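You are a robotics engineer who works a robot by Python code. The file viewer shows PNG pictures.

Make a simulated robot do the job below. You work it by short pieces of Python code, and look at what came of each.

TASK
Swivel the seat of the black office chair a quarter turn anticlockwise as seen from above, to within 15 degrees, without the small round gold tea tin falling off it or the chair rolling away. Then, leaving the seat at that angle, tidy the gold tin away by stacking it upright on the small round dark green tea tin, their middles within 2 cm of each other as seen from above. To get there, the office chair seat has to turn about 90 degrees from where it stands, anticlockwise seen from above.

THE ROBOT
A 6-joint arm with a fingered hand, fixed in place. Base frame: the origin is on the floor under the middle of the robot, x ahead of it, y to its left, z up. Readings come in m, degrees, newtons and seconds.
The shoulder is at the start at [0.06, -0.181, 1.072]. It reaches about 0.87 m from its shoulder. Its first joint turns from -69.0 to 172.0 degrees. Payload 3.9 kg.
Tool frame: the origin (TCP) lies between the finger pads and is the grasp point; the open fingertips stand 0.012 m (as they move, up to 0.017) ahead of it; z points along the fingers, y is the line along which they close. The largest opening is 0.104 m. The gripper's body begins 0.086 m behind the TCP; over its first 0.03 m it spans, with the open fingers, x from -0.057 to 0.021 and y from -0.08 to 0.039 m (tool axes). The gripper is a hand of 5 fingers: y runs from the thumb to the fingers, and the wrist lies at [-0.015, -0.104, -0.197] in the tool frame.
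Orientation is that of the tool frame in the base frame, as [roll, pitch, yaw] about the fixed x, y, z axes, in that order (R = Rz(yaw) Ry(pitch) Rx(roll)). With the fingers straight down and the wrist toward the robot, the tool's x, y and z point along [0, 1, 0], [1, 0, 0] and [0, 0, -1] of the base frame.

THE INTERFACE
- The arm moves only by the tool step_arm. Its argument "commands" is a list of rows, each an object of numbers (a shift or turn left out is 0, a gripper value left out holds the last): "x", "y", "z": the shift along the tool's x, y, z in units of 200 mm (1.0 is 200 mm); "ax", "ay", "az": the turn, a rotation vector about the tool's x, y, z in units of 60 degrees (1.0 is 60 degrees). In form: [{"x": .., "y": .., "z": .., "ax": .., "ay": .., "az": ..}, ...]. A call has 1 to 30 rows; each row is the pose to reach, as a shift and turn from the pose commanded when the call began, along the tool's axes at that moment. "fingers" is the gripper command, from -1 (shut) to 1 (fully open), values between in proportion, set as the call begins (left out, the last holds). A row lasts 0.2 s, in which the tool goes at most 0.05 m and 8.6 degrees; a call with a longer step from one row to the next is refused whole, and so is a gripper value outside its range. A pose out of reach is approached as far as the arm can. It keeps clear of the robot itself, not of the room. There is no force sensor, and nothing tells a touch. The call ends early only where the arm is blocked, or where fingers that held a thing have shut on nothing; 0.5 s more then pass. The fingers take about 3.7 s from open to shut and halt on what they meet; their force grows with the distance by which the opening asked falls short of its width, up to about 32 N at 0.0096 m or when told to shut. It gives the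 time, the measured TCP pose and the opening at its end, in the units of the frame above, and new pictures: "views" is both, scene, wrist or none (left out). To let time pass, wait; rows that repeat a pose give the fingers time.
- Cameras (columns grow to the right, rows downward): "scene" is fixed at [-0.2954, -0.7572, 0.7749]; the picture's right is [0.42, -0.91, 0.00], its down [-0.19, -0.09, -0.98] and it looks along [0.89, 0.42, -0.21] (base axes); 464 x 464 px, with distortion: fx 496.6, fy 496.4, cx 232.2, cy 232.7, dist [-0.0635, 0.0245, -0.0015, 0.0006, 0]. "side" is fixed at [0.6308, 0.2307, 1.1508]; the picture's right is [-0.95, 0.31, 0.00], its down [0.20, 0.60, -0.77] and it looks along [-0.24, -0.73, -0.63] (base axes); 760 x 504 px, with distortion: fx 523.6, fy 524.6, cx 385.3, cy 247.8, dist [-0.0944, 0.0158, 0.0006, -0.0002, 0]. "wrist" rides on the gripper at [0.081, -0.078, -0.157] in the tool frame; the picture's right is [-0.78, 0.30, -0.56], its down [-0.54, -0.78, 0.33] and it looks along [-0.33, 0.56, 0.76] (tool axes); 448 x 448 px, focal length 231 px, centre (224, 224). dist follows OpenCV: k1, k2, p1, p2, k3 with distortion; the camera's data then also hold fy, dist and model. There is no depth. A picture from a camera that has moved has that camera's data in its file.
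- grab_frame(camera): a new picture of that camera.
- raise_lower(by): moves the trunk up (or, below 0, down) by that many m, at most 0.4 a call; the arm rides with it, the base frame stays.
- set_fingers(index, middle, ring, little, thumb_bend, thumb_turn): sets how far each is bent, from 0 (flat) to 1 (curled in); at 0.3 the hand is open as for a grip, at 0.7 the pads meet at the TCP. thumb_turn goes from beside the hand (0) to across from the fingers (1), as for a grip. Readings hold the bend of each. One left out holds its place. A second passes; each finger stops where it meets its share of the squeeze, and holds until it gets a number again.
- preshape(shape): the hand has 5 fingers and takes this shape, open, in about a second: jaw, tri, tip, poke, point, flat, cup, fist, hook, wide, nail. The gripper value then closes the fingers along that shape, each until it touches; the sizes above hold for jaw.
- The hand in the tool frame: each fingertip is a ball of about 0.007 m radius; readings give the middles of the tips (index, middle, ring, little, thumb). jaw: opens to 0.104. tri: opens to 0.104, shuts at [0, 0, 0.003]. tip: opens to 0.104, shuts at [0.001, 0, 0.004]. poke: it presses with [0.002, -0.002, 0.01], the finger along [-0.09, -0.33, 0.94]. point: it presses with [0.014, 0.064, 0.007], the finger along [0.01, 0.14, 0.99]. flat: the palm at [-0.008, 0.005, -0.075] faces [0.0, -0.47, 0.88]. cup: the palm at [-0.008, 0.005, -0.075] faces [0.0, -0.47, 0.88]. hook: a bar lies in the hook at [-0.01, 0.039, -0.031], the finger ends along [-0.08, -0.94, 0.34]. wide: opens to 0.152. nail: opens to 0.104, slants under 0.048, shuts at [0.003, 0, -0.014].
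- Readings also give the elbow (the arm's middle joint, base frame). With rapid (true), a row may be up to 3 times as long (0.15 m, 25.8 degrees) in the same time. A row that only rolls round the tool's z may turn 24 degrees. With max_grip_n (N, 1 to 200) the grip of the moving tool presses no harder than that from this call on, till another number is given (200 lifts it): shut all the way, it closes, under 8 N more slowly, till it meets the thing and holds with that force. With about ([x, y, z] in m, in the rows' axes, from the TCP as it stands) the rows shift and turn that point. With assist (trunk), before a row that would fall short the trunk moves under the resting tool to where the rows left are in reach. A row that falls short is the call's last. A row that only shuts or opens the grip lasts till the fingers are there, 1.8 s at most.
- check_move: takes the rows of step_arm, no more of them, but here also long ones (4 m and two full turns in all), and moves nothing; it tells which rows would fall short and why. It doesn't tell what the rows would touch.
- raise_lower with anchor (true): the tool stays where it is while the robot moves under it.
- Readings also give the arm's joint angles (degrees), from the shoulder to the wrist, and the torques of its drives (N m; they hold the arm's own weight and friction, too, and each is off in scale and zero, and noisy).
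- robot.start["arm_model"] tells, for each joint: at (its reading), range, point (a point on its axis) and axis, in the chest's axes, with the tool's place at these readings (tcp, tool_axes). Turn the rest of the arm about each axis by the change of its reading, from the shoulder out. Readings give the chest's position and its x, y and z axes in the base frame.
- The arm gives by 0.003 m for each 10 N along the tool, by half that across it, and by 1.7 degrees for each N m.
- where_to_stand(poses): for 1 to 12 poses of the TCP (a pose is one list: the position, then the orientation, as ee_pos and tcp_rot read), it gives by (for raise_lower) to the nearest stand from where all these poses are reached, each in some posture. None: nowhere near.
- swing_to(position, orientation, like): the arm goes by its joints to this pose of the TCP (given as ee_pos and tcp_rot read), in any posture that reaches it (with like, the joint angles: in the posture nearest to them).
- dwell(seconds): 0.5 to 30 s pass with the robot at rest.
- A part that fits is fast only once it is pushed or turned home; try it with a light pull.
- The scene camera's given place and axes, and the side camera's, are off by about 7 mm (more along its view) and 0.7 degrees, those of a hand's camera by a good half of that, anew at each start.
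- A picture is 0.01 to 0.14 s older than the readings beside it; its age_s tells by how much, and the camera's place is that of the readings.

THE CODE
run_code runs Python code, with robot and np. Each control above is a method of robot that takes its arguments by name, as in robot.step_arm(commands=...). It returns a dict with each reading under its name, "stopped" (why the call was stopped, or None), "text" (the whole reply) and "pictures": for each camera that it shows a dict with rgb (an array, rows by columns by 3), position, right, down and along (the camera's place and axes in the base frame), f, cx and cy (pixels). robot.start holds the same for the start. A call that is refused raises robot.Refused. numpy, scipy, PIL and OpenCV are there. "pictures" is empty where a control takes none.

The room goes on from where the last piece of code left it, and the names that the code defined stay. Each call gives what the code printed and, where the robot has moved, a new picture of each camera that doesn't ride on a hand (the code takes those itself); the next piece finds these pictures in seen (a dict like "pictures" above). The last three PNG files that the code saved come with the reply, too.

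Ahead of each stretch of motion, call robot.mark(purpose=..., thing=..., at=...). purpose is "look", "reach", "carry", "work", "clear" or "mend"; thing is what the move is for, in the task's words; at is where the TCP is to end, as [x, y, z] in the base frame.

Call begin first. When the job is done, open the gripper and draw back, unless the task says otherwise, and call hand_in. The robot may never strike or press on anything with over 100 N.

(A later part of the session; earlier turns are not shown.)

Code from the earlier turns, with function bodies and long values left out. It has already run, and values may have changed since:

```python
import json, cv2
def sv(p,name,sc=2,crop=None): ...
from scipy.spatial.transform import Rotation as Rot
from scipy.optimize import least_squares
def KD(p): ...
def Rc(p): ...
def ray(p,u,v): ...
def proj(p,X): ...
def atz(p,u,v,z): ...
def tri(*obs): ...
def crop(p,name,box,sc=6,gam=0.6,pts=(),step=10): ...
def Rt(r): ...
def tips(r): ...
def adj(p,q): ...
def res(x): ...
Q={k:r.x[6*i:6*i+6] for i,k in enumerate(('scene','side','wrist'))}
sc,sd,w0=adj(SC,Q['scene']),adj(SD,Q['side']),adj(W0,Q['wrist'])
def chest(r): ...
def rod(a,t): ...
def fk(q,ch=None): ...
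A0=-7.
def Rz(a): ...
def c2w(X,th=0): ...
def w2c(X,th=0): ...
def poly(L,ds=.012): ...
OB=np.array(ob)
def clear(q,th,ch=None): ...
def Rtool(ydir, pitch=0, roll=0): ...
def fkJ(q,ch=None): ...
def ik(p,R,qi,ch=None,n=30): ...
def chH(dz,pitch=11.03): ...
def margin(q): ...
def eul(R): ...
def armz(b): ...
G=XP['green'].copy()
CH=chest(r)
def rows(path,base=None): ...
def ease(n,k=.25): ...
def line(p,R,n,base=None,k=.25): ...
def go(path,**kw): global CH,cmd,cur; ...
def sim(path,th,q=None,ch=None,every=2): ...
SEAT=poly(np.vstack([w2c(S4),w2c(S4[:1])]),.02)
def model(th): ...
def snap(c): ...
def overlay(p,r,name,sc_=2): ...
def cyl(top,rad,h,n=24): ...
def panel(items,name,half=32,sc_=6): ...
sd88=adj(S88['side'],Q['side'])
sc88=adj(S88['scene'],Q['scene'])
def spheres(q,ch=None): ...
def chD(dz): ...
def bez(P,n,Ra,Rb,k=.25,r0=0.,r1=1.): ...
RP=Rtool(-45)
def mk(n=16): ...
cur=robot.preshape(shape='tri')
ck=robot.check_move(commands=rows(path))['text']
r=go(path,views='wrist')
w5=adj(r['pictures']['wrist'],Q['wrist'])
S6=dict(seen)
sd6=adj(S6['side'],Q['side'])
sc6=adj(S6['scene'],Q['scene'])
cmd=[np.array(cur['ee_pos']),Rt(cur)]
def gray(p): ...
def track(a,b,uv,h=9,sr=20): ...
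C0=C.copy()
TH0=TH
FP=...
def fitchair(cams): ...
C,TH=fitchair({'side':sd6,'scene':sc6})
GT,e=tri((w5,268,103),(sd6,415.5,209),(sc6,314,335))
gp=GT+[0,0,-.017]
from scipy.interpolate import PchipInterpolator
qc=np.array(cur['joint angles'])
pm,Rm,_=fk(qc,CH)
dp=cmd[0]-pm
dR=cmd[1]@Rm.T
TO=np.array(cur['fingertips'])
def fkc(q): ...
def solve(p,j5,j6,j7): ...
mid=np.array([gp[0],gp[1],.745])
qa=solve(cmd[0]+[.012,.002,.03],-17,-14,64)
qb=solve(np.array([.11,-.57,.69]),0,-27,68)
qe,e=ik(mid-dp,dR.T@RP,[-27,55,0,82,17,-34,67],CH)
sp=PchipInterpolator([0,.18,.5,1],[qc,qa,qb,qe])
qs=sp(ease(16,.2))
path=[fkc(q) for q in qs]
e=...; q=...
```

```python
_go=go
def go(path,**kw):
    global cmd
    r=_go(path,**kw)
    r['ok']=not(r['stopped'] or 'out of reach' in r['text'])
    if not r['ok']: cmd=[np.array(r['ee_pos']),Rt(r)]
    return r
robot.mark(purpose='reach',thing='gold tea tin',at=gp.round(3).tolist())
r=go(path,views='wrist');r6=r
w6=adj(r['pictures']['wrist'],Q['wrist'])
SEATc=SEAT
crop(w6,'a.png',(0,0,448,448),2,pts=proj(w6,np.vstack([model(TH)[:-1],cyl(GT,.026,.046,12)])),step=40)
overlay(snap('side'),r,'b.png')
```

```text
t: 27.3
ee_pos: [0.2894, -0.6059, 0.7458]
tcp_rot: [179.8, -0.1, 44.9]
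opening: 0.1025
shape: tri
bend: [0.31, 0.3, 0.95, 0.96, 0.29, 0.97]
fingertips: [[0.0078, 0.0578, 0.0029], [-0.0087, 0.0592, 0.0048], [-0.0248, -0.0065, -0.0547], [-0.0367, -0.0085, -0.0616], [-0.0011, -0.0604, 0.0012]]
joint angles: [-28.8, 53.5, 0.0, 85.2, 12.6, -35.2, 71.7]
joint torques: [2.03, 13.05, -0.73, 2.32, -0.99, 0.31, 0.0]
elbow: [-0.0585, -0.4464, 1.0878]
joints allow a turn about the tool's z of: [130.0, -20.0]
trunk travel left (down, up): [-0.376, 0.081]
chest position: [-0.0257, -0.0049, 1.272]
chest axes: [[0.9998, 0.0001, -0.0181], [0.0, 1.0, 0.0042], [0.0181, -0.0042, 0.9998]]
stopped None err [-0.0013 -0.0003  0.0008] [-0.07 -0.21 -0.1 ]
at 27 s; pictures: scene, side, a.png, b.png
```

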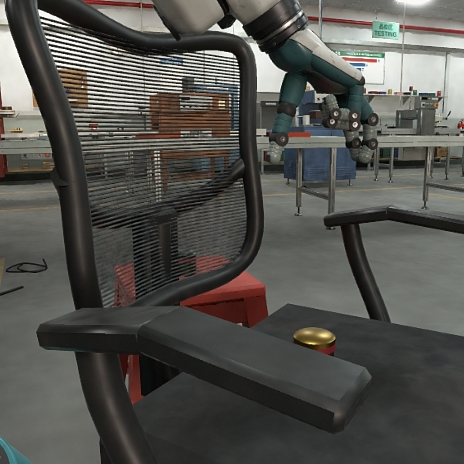

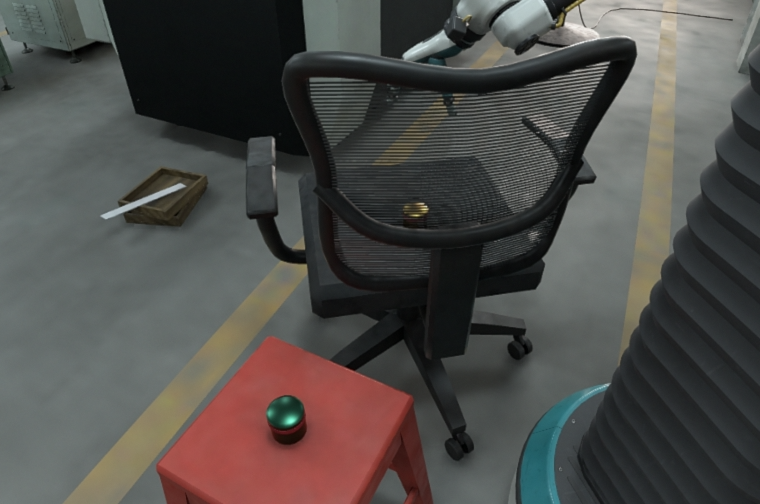

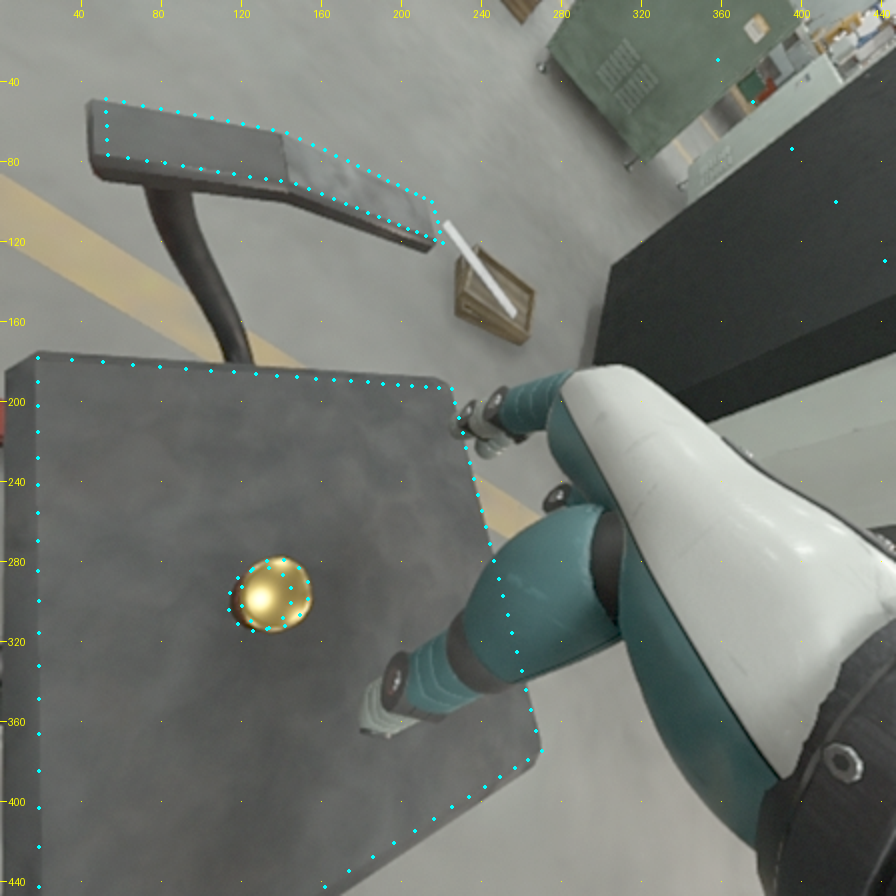

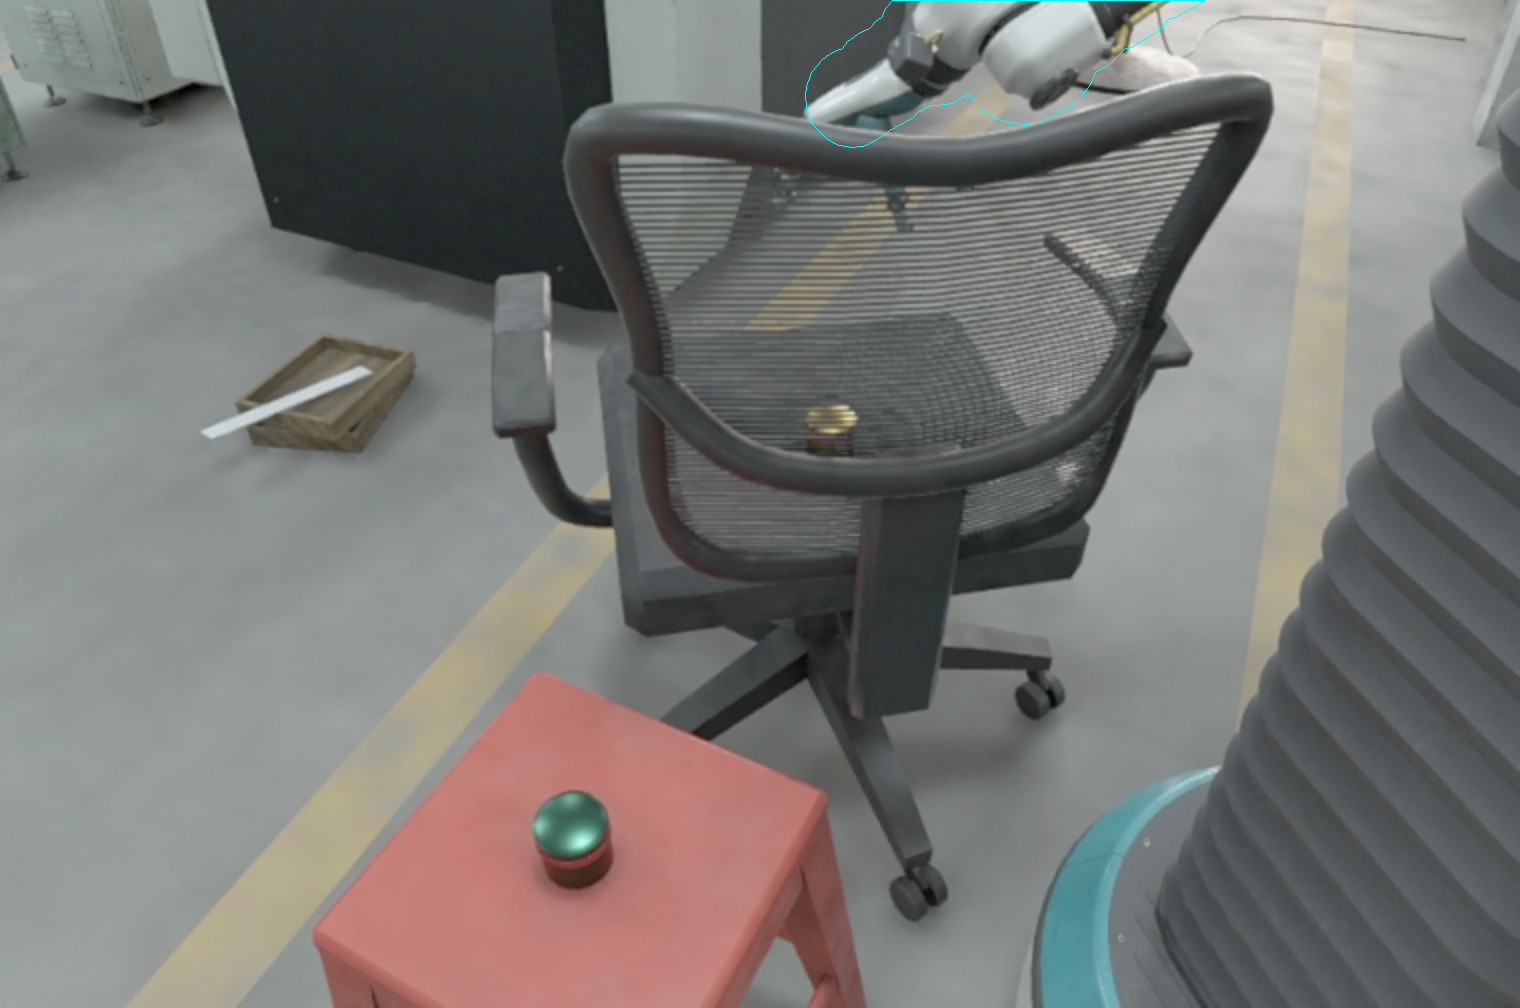

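```python
def rl(by,**kw):
    global cur,cmd,CH
    cur=robot.raise_lower(by=by,**kw);print(cur['text'],cur['stopped']);CH=chest(cur);cmd=[np.array(cur['ee_pos']),Rt(cur)];return cur
r=rl(-.185);r7=r
w7=snap('wrist')
crop(w7,'a.png',(100,150,340,400),4,pts=proj(w7,np.vstack([tips(r),cyl(GT,.026,.046,24)])),step=20)
overlay(snap('side'),r,'b.png');overlay(snap('scene'),r,'c.png')
print(clear(np.array(r['joint angles']),TH,CH))
```

```text
t: 30.1
ee_pos: [0.2898, -0.6057, 0.56]
tcp_rot: [179.8, -0.1, 44.7]
opening: 0.1025
shape: tri
bend: [0.31, 0.3, 0.95, 0.96, 0.29, 0.97]
fingertips: [[0.0078, 0.0578, 0.0029], [-0.0087, 0.0592, 0.0048], [-0.0248, -0.0065, -0.0547], [-0.0367, -0.0085, -0.0616], [-0.0011, -0.0604, 0.0012]]
joint angles: [-36.5, 63.6, 0.0, 88.9, 1.7, -28.0, 97.3]
joint torques: [1.56, 11.06, -0.86, 0.61, -0.5, -0.06, -0.04]
elbow: [-0.0265, -0.4769, 0.9554]
trunk travel left (down, up): [-0.191, 0.266]
chest position: [0.0192, -0.0038, 1.0846]
chest axes: [[0.983, 0.0008, -0.1834], [0.0, 1.0, 0.0042], [0.1834, -0.0041, 0.983]] None
(np.float64(0.057), 5, 0)
at 30 s; pictures: scene, side, a.png, b.png, c.png
```

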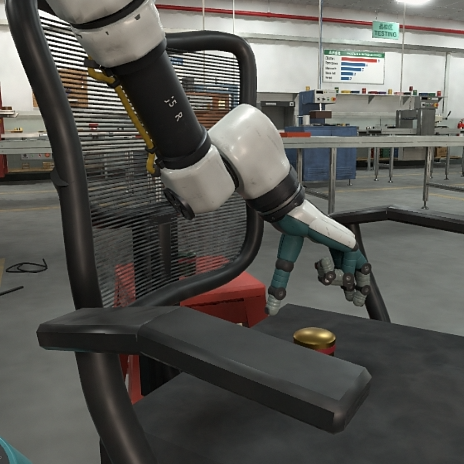

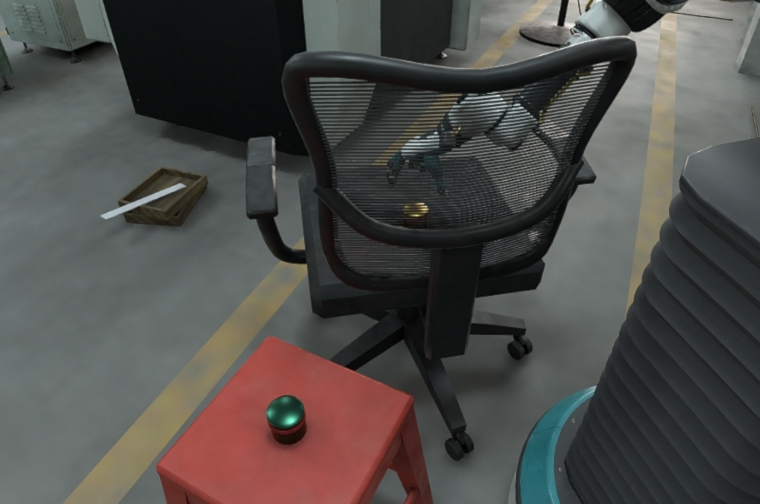

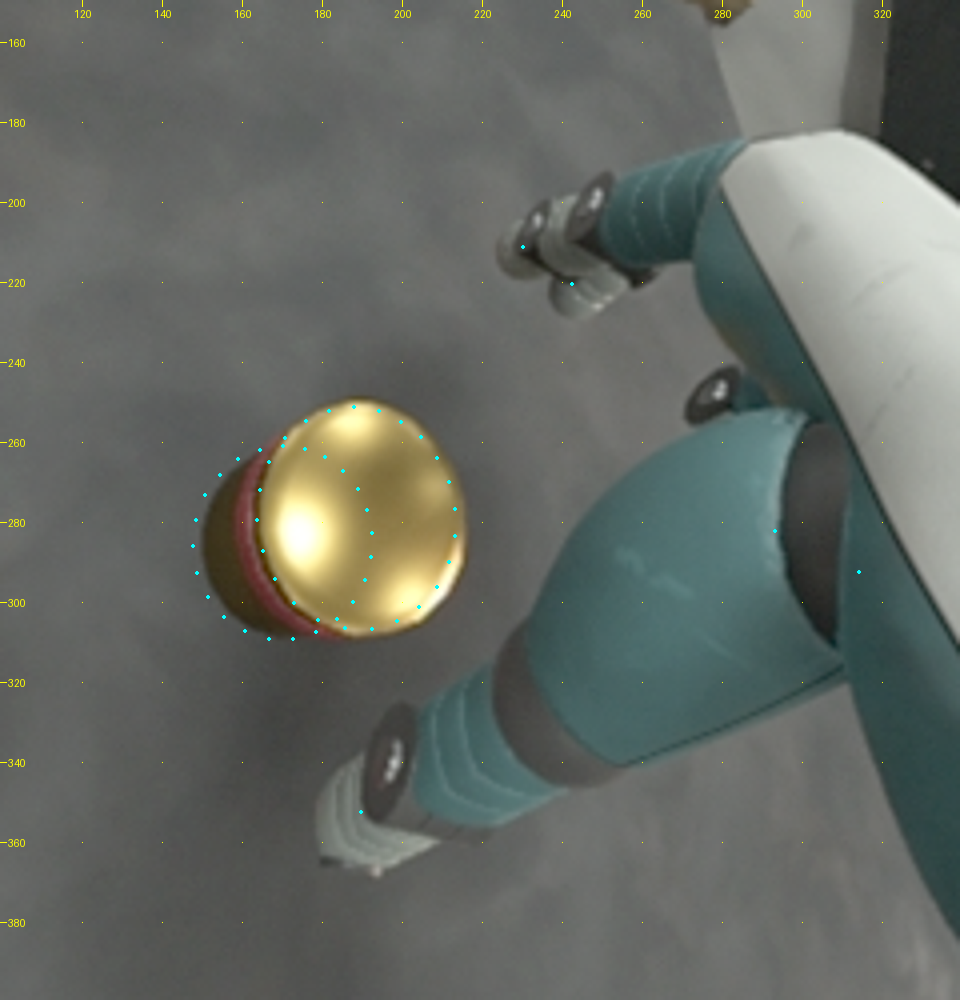

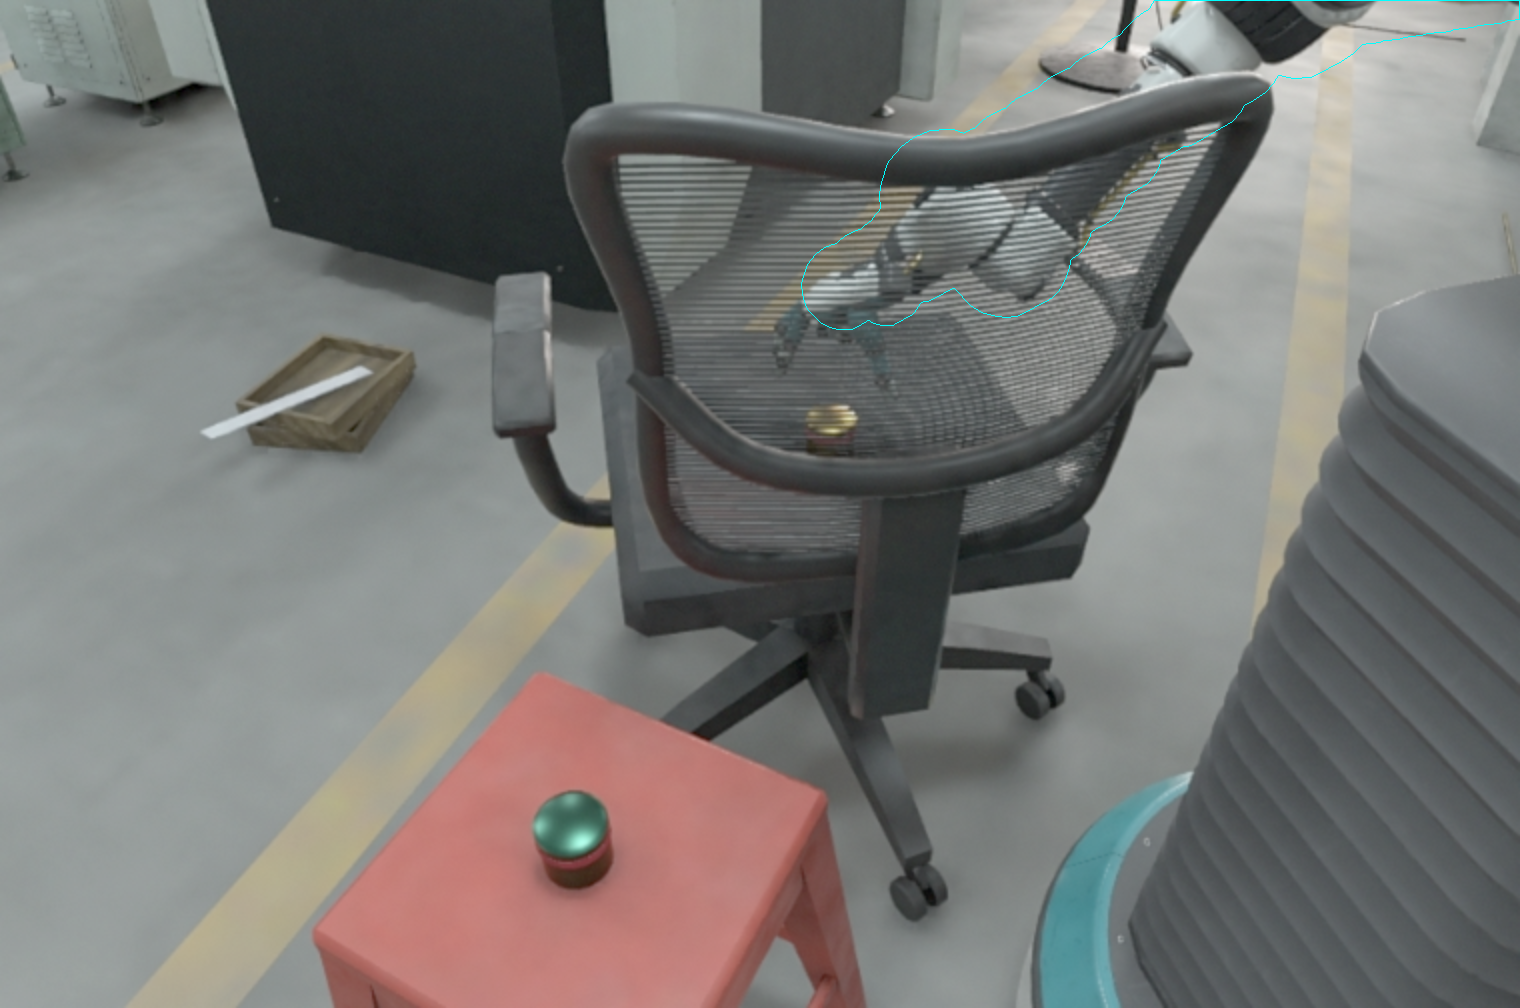

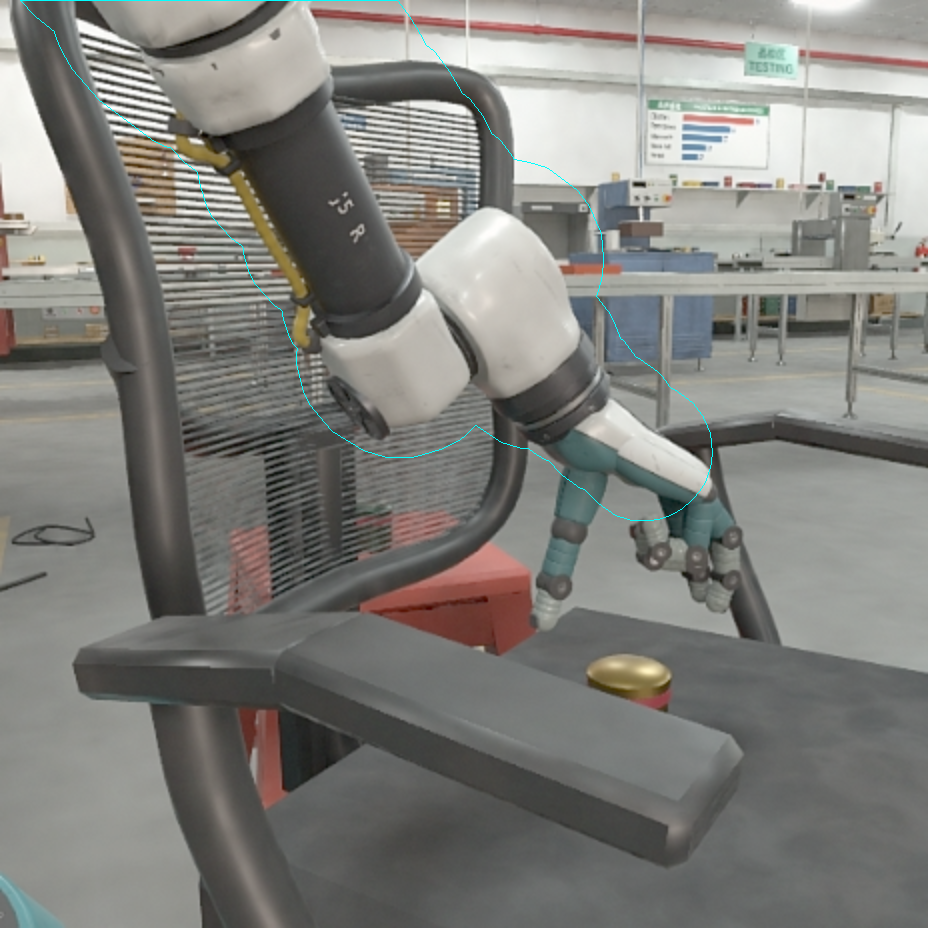

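```python
sc7=snap('scene');sd7=snap('side')
def fitcircle(p,edge,x0,rad=None,z=None):
    def f(x):
        zz=x[2] if z is None else z;rr=x[2] if z is not None else rad
        return [np.linalg.norm(atz(p,*e,zz)[:2]-x[:2])-rr for e in edge]
    r=least_squares(f,[x0[0],x0[1],x0[2] if z is None else .026],x_scale=.01);return r.x.round(4),np.abs(r.fun).max().round(4)
print(fitcircle(w7,[(189,249),(216,281),(192,308.3),(163.5,280),(207,257),(209.5,300),(170.5,258),(171,300)],GT,z=.511))
print(tri((w7,189.5,278.5),(sc7,314,335),(sd7,415.5,209)))
print(tri((w7,189.5,278.5),(w5,268,103),(w6,136.5,296)))
pt,Rr=cmd
grid=np.array([[-.025,y,z] for y in np.arange(-.02,.051,.01) for z in(-.04,-.03,-.02)])
crop(sc7,'a.png',(255,230,385,360),7,pts=proj(sc7,np.vstack([pt+grid@Rr.T,tips(cur),cyl(GT,.026,0)])))
print((tri((w7,277,248),(sc7,349,277))[0]-pt)@Rr)
```

```text
(array([ 0.2906, -0.6069,  0.0279]), np.float64(0.0004))
(array([ 0.291 , -0.605 ,  0.5109]), [0.0006, 0.0008, 0.0004])
(array([ 0.2908, -0.6054,  0.5094]), [0.0003, 0.0008, 0.001])
[-0.02701326  0.02931976 -0.03304505]
at 30 s; pictures: a.png
```

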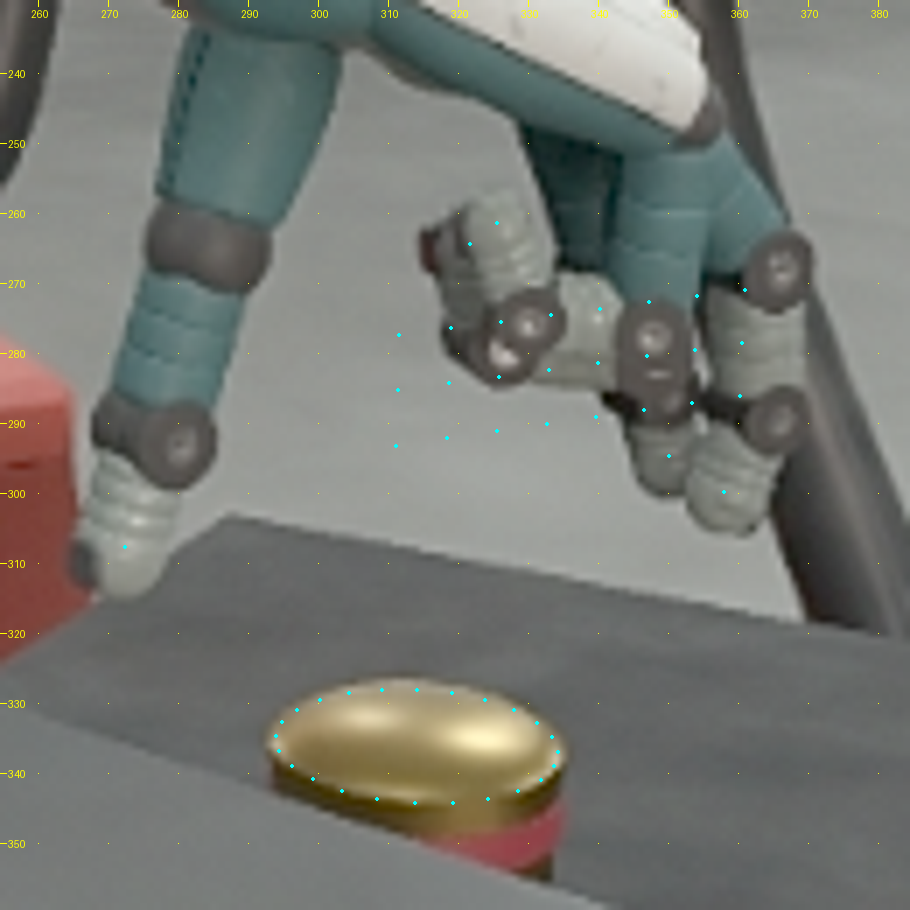

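```python
GT=np.array([.2908,-.6055,.5108]);gp=GT+[0,0,-.016]
path=line(gp,RP,7,k=.35);sim(path,TH)
robot.mark(purpose='reach',thing='gold tea tin',at=gp.round(3).tolist())
r=go(path,fingers=.6)
fitchair({'side':snap('side'),'scene':snap('scene')})
assert r['ok'] and np.linalg.norm(np.array(r['ee_pos'])-gp)<.004
w8=snap('wrist')
r=go([tuple(cmd)],fingers=-1,max_grip_n=12,views='wrist');r9=r
w9=adj(r['pictures']['wrist'],Q['wrist'])
crop(w9,'a.png',(130,150,340,380),4,pts=proj(w9,np.vstack([tips(r),cyl(GT,.0265,.046,24)])),step=20)
overlay(snap('side'),r,'b.png')
```

```text
0 [ 0.29  -0.606  0.557] [-33.  61.   0.  87.   4. -28.  92.] 0.0 (np.float64(0.06), 5, 0)
2 [ 0.29  -0.606  0.534] [-27.  54.   0.  83.   7. -28.  80.] 0.0 (np.float64(0.046), 0, 0)
4 [ 0.291 -0.606  0.506] [-20.  47.   0.  77.   8. -27.  71.] 0.0 (np.float64(0.031), 0, 0)
6 [ 0.291 -0.606  0.495] [-17.  45.   0.  75.   8. -26.  68.] 0.0001 (np.float64(0.026), 0, 0)
t: 31.7
ee_pos: [0.2886, -0.6064, 0.4947]
tcp_rot: [-179.6, 0.3, 45.2]
opening: 0.0834
shape: tri
bend: [0.38, 0.38, 0.95, 0.96, 0.38, 0.99]
fingertips: [[0.0093, 0.0493, 0.0041], [-0.0089, 0.0494, 0.0037], [-0.0248, -0.0065, -0.0547], [-0.0373, -0.008, -0.0616], [0.0002, -0.0487, 0.0027]]
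joint angles: [-18.6, 46.0, 0.0, 76.2, 7.4, -26.9, 68.9]
joint torques: [1.29, 12.85, -0.95, 2.47, -0.84, 0.31, -0.01]
elbow: [-0.0279, -0.4184, 0.8631]
joints allow a turn about the tool's z of: [120.0, -10.0]
trunk travel left (down, up): [-0.191, 0.266]
chest position: [0.0196, -0.0037, 1.0846]
chest axes: [[0.983, 0.0007, -0.1837], [0.0, 1.0, 0.004], [0.1837, -0.004, 0.983]]
stopped None err [-0.0022 -0.0009 -0.0001] [0.07 0.5  0.2 ]
chair [ 0.28384814 -0.64363583 88.51547363] shift [-0.00515186  0.01736417] [-0.1  0.1  0.2 -0.  -0.   0.   0.2 -0.  -0.2 -0.1 -0.   0.2  0.2 -0.1
 -0.3  0.   0.2  0.1 -0.1  0.   0.1  0.1]
t: 34.1
ee_pos: [0.2888, -0.6065, 0.4949]
tcp_rot: [-179.6, 0.3, 45.2]
opening: 0.0445
shape: tri
bend: [0.53, 0.54, 0.99, 1.0, 0.52, 1.0]
fingertips: [[0.009, 0.0292, 0.0036], [-0.0093, 0.0279, 0.0044], [-0.0242, -0.0068, -0.0606], [-0.0359, -0.0078, -0.0673], [0.0004, -0.0331, 0.0035]]
joint angles: [-18.6, 46.0, 0.0, 76.2, 7.3, -26.9, 69.0]
joint torques: [1.46, 12.64, -0.98, 2.34, -0.77, 0.2, -0.07]
elbow: [-0.0279, -0.4184, 0.8631]
joints allow a turn about the tool's z of: [120.0, -10.0]
trunk travel left (down, up): [-0.191, 0.266]
chest position: [0.0196, -0.0037, 1.0845]
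chest axes: [[0.983, 0.0007, -0.1837], [0.0, 1.0, 0.0041], [0.1837, -0.004, 0.983]]
stopped None err [-0.002  -0.001   0.0001] [0.07 0.5  0.2 ]
at 34 s; pictures: scene, side, a.png, b.png
```

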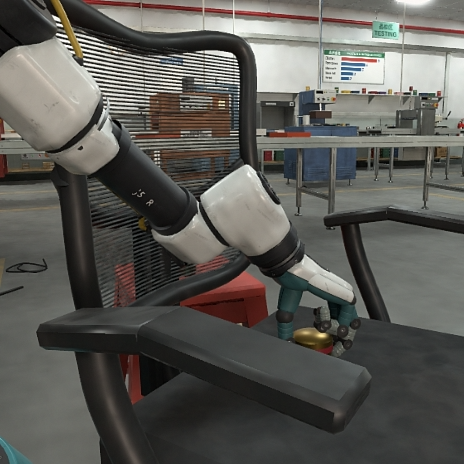

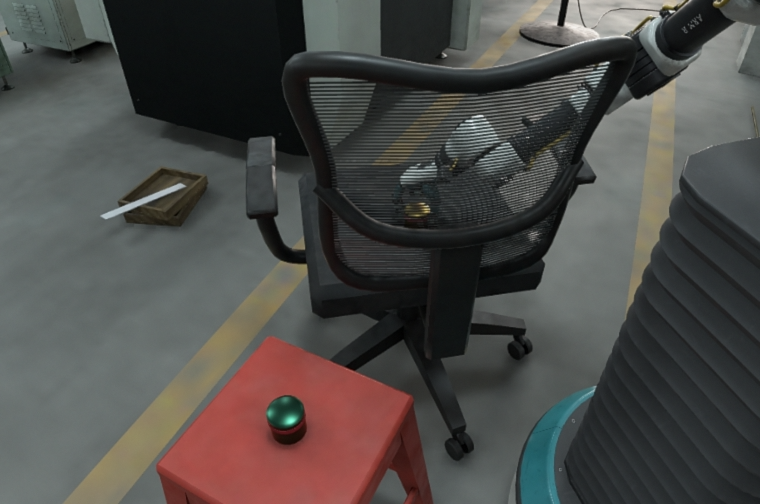

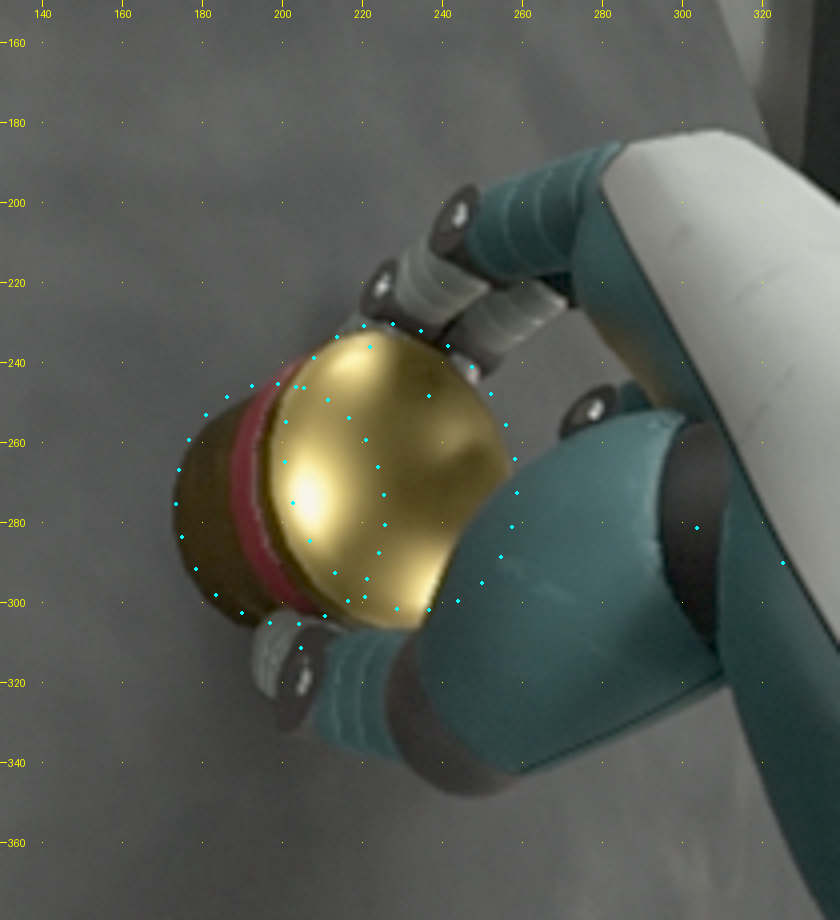

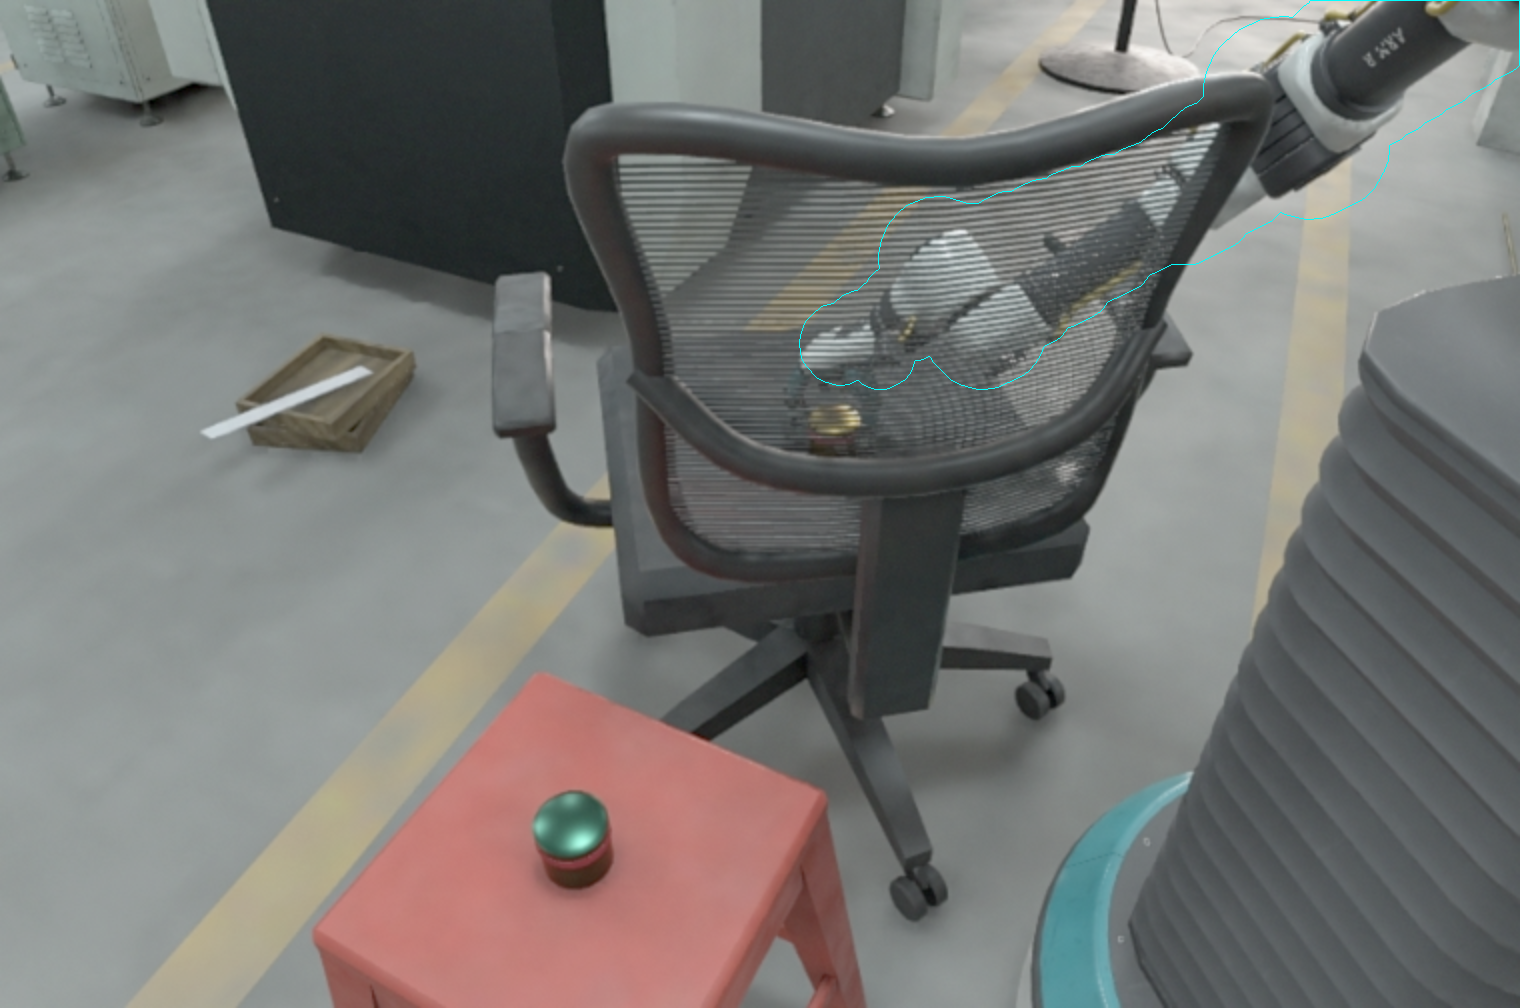

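```python
q=np.array(cur['joint angles'])
for dz in np.linspace(0.005,.21,7):
    q,e=ik(gp+[0,0,dz-.005],RP,q,chD(dz),60);print(round(dz,3),q.round(0),round(e,4),clear(q,TH,chD(dz)))
hi=gp+[0,0,.205];qh=q
RG_=Rtool(-15)
ab=G+[0,0,.03+.045+.19]
def tinclear(p): return round((np.linalg.norm(c2w(OB[:,:3],TH)-(p-[0,0,.007]),axis=1)-OB[:,3]).min()-.045,3)
path=bez([hi,hi+[.12,.0,.2],[.56,-.6,1.2],[.66,-.12,1.22],ab+[0,.06,.2],ab],30,RP,RG_,k=.15)
q=sim(path,TH,qh,chD(.21),every=1);print([float(tinclear(p)) for p,_ in path])
for dz in np.linspace(.21,.02,5):
    q,e=ik(ab+[0,0,dz-.21],RG_,q,chD(dz),60);print(round(dz,3),q.round(0),round(e,4),clear(q,TH,chD(dz)))
q,e=ik(G+[0,0,.03],RG_,q,chD(dz),60);print(q.round(0),round(e,4),clear(q,TH,chD(dz)))
```

```text
0.005 [-18.  45.   0.  75.   8. -26.  68.] 0.0 (np.float64(0.025), 0, 0)
0.039 [-17.  44.   0.  74.   9. -27.  65.] 0.0 (np.float64(0.04), 0, 0)
0.073 [-17.  43.   0.  73.  10. -28.  63.] 0.0 (np.float64(0.043), 1, 0)
0.108 [-16.  42.   0.  71.  11. -28.  60.] 0.0 (np.float64(0.04), 1, 0)
0.142 [-15.  42.   0.  70.  11. -29.  58.] 0.0 (np.float64(0.042), 1, 0)
0.176 [-15.  41.   0.  68.  12. -29.  56.] 0.0 (np.float64(0.046), 1, 0)
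0.21 [-14.  40.   0.  67.  12. -29.  54.] 0.0 (np.float64(0.056), 3, 0)
0 [ 0.293 -0.605  0.704] [-14.  40.   0.  68.  13. -30.  54.] 0.0001 (np.float64(0.058), 3, 0)
1 [ 0.3   -0.605  0.715] [-15.  41.   0.  70.  14. -32.  54.] 0.0 (np.float64(0.061), 3, 0)
2 [ 0.311 -0.605  0.735] [-15.  44.   0.  73.  16. -35.  54.] 0.0 (np.float64(0.063), 3, 0)
3 [ 0.327 -0.604  0.762] [-15.  47.   0.  78.  18. -38.  54.] 0.0 (np.float64(0.066), 3, 0)
4 [ 0.347 -0.602  0.797] [-15.  51.   0.  83.  21. -43.  54.] 0.0 (np.float64(0.076), 3, 0)
5 [ 0.368 -0.597  0.832] [-14.  54.   0.  87.  25. -47.  54.] 0.0 (np.float64(0.088), 3, 0)
6 [ 0.388 -0.591  0.866] [-12.  57.   0.  90.  28. -52.  53.] 0.0 (np.float64(0.103), 3, 0)
7 [ 0.408 -0.581  0.899] [ -8.  58.   0.  93.  30. -57.  51.] 0.0001 (np.float64(0.121), 3, 0)
8 [ 0.429 -0.569  0.932] [ -3.  58.   0.  96.  31. -63.  48.] 0.0 (np.float64(0.142), 3, 0)
9 [ 0.449 -0.553  0.963] [  4.  55.   0.  97.  31. -70.  45.] 0.0 (np.float64(0.134), 6, 0)
10 [ 0.469 -0.534  0.993] [ 12.  51.   0.  98.  29. -78.  40.] 0.0001 (np.float64(0.108), 6, 0)
11 [ 0.489 -0.511  1.02 ] [ 20.  45.   0.  98.  25. -85.  36.] 0.0 (np.float64(0.086), 6, 0)
12 [ 0.509 -0.485  1.043] [ 27.  39.   0.  97.  20. -91.  31.] 0.0 (np.float64(0.071), 6, 0)
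13 [ 0.528 -0.456  1.064] [ 33.  32.   0.  96.  14. -96.  27.] 0.0 (np.float64(0.071), 6, 0)
14 [ 0.547 -0.424  1.08 ] [ 39.  25.   0.  94.   8. -99.  24.] 0.0 (np.float64(0.084), 6, 0)
15 [ 0.565 -0.389  1.09 ] [  43.   19.    0.   92.    2. -100.   21.] 0.0 (np.float64(0.097), 0, 0)
16 [ 0.581 -0.352  1.095] [  45.   12.    0.   90.   -4. -100.   20.] 0.0 (np.float64(0.115), 6, 0)
17 [ 0.596 -0.315  1.092] [ 47.   6.   0.  87.  -9. -99.  19.] 0.0 (np.float64(0.129), 6, 0)
18 [ 0.61  -0.279  1.08 ] [ 47.   1.   0.  84. -14. -96.  19.] 0.0 (np.float64(0.143), 6, 0)
19 [ 0.621 -0.246  1.06 ] [ 46.  -3.   0.  81. -17. -92.  20.] 0.0 (np.float64(0.154), 6, 0)
20 [ 0.629 -0.219  1.031] [ 45.  -7.   0.  77. -20. -87.  21.] 0.0 (np.float64(0.159), 6, 0)
21 [ 0.634 -0.2    0.995] [ 43.  -9.   0.  74. -21. -82.  22.] 0.0 (np.float64(0.159), 6, 0)
22 [ 0.637 -0.19   0.957] [ 40.  -9.   0.  70. -22. -76.  23.] 0.0 (np.float64(0.155), 6, 0)
23 [ 0.638 -0.186  0.916] [ 38.  -9.   0.  65. -22. -69.  24.] 0.0 (np.float64(0.147), 6, 0)
24 [ 0.638 -0.188  0.876] [ 37.  -8.   0.  60. -21. -63.  25.] 0.0 (np.float64(0.139), 6, 0)
25 [ 0.638 -0.194  0.836] [ 37.  -7.   0.  53. -21. -56.  26.] 0.0 (np.float64(0.132), 6, 0)
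26 [ 0.637 -0.201  0.805] [ 37.  -6.   0.  46. -20. -49.  27.] 0.0 (np.float64(0.125), 3, 0)
27 [ 0.637 -0.207  0.784] [ 38.  -5.   0.  40. -20. -44.  27.] 0.0 (np.float64(0.11), 3, 0)
28 [ 0.637 -0.211  0.771] [ 40.  -4.   0.  36. -20. -41.  28.] 0.0 (np.float64(0.102), 3, 0)
29 [ 0.637 -0.212  0.766] [ 40.  -4.   0.  34. -20. -39.  28.] 0.0001 (np.float64(0.099), 3, 0)
[0.157, 0.155, 0.153, 0.153, 0.151, 0.148, 0.141, 0.132, 0.121, 0.112, 0.102, 0.091, 0.086, 0.087, 0.094, 0.105, 0.118, 0.132, 0.146, 0.157, 0.164, 0.168, 0.171, 0.172, 0.176, 0.179, 0.177, 0.174, 0.166, 0.164]
0.21 [ 40.  -4.   0.  34. -20. -39.  28.] 0.0001 (np.float64(0.099), 3, 0)
0.162 [ 38.  -4.   0.  42. -19. -43.  26.] 0.0 (np.float64(0.092), 6, 0)
0.115 [ 37.  -4.   0.  49. -18. -46.  25.] 0.0 (np.float64(0.074), 6, 0)
0.067 [ 37.  -5.   0.  54. -18. -49.  24.] 0.0 (np.float64(0.081), 6, 0)
0.02 [ 36.  -5.   0.  59. -18. -51.  23.] 0.0 (np.float64(0.086), 0, 0)
[ 39.  -4.   0.  46. -20. -41.  27.] 0.0 (np.float64(0.084), 0, 0)
at 34 s; pictures: none, as the robot has not moved
```

```python
robot.mark(purpose='carry',thing='gold tea tin',at=(G+[0,0,.03]).round(3).tolist())
r=rl(.205);r10=r
w10=snap('wrist');sc10=snap('scene');sd10=snap('side')
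fitchair({'side':sd10,'scene':sc10})
def tinpts(r,x,n=24,rad=.0265,h=.046):
    # x: top centre in the tool frame, tilt about tool x and y (deg)
    a=np.linspace(0,2*np.pi,n,endpoint=False);c=np.c_[np.cos(a),np.sin(a),0*a]
    Rl=Rot.from_rotvec([x[3],x[4],0],degrees=True).as_matrix()
    X=np.vstack([c*rad,c*(rad-.0007)+[0,0,h]])@Rl.T+x[:3]
    return np.array(r['ee_pos'])+X@Rt(r).T
xin=np.array([.001,-.002,-.016,0,0])
crop(w10,'a.png',(160,200,290,330),7,pts=proj(w10,tinpts(r,xin)))
uv=proj(sc10,tinpts(r,xin));c=uv.mean(0).astype(int)
crop(sc10,'b.png',(c[0]-45,c[1]-45,c[0]+45,c[1]+45),10,pts=uv)
```

```text
t: 37.2
ee_pos: [0.2895, -0.6067, 0.7003]
tcp_rot: [179.9, 0.1, 45.2]
opening: 0.0442
shape: tri
bend: [0.53, 0.54, 1.0, 1.0, 0.53, 1.0]
fingertips: [[0.009, 0.0292, 0.0036], [-0.0093, 0.0279, 0.0044], [-0.0244, -0.0052, -0.0662], [-0.0374, -0.0057, -0.072], [0.0004, -0.0331, 0.0035]]
joint angles: [-16.2, 40.7, 0.0, 69.0, 10.6, -29.6, 56.6]
joint torques: [3.12, 13.83, -1.08, 3.71, -0.93, 0.3, 0.0]
elbow: [-0.0318, -0.3948, 1.0469]
trunk travel left (down, up): [-0.396, 0.061]
chest position: [-0.0282, -0.0042, 1.294]
chest axes: [[0.9999, 0.0, -0.0102], [0.0, 1.0, 0.0041], [0.0102, -0.0041, 0.9999]] None
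chair [ 0.28379978 -0.6438445  88.47770554] shift [-0.00520022  0.0171555 ] [-0.1 -0.1  0.1 -0.1  0.  -0.1  0.1 -0.1 -0.9 -0.1 -0.1  0.2  0.2  0.
 -0.4  0.1  0.2  0.1  0.1 -0.2 -1.7 -8.9]
at 37 s; pictures: scene, side, a.png, b.png
```

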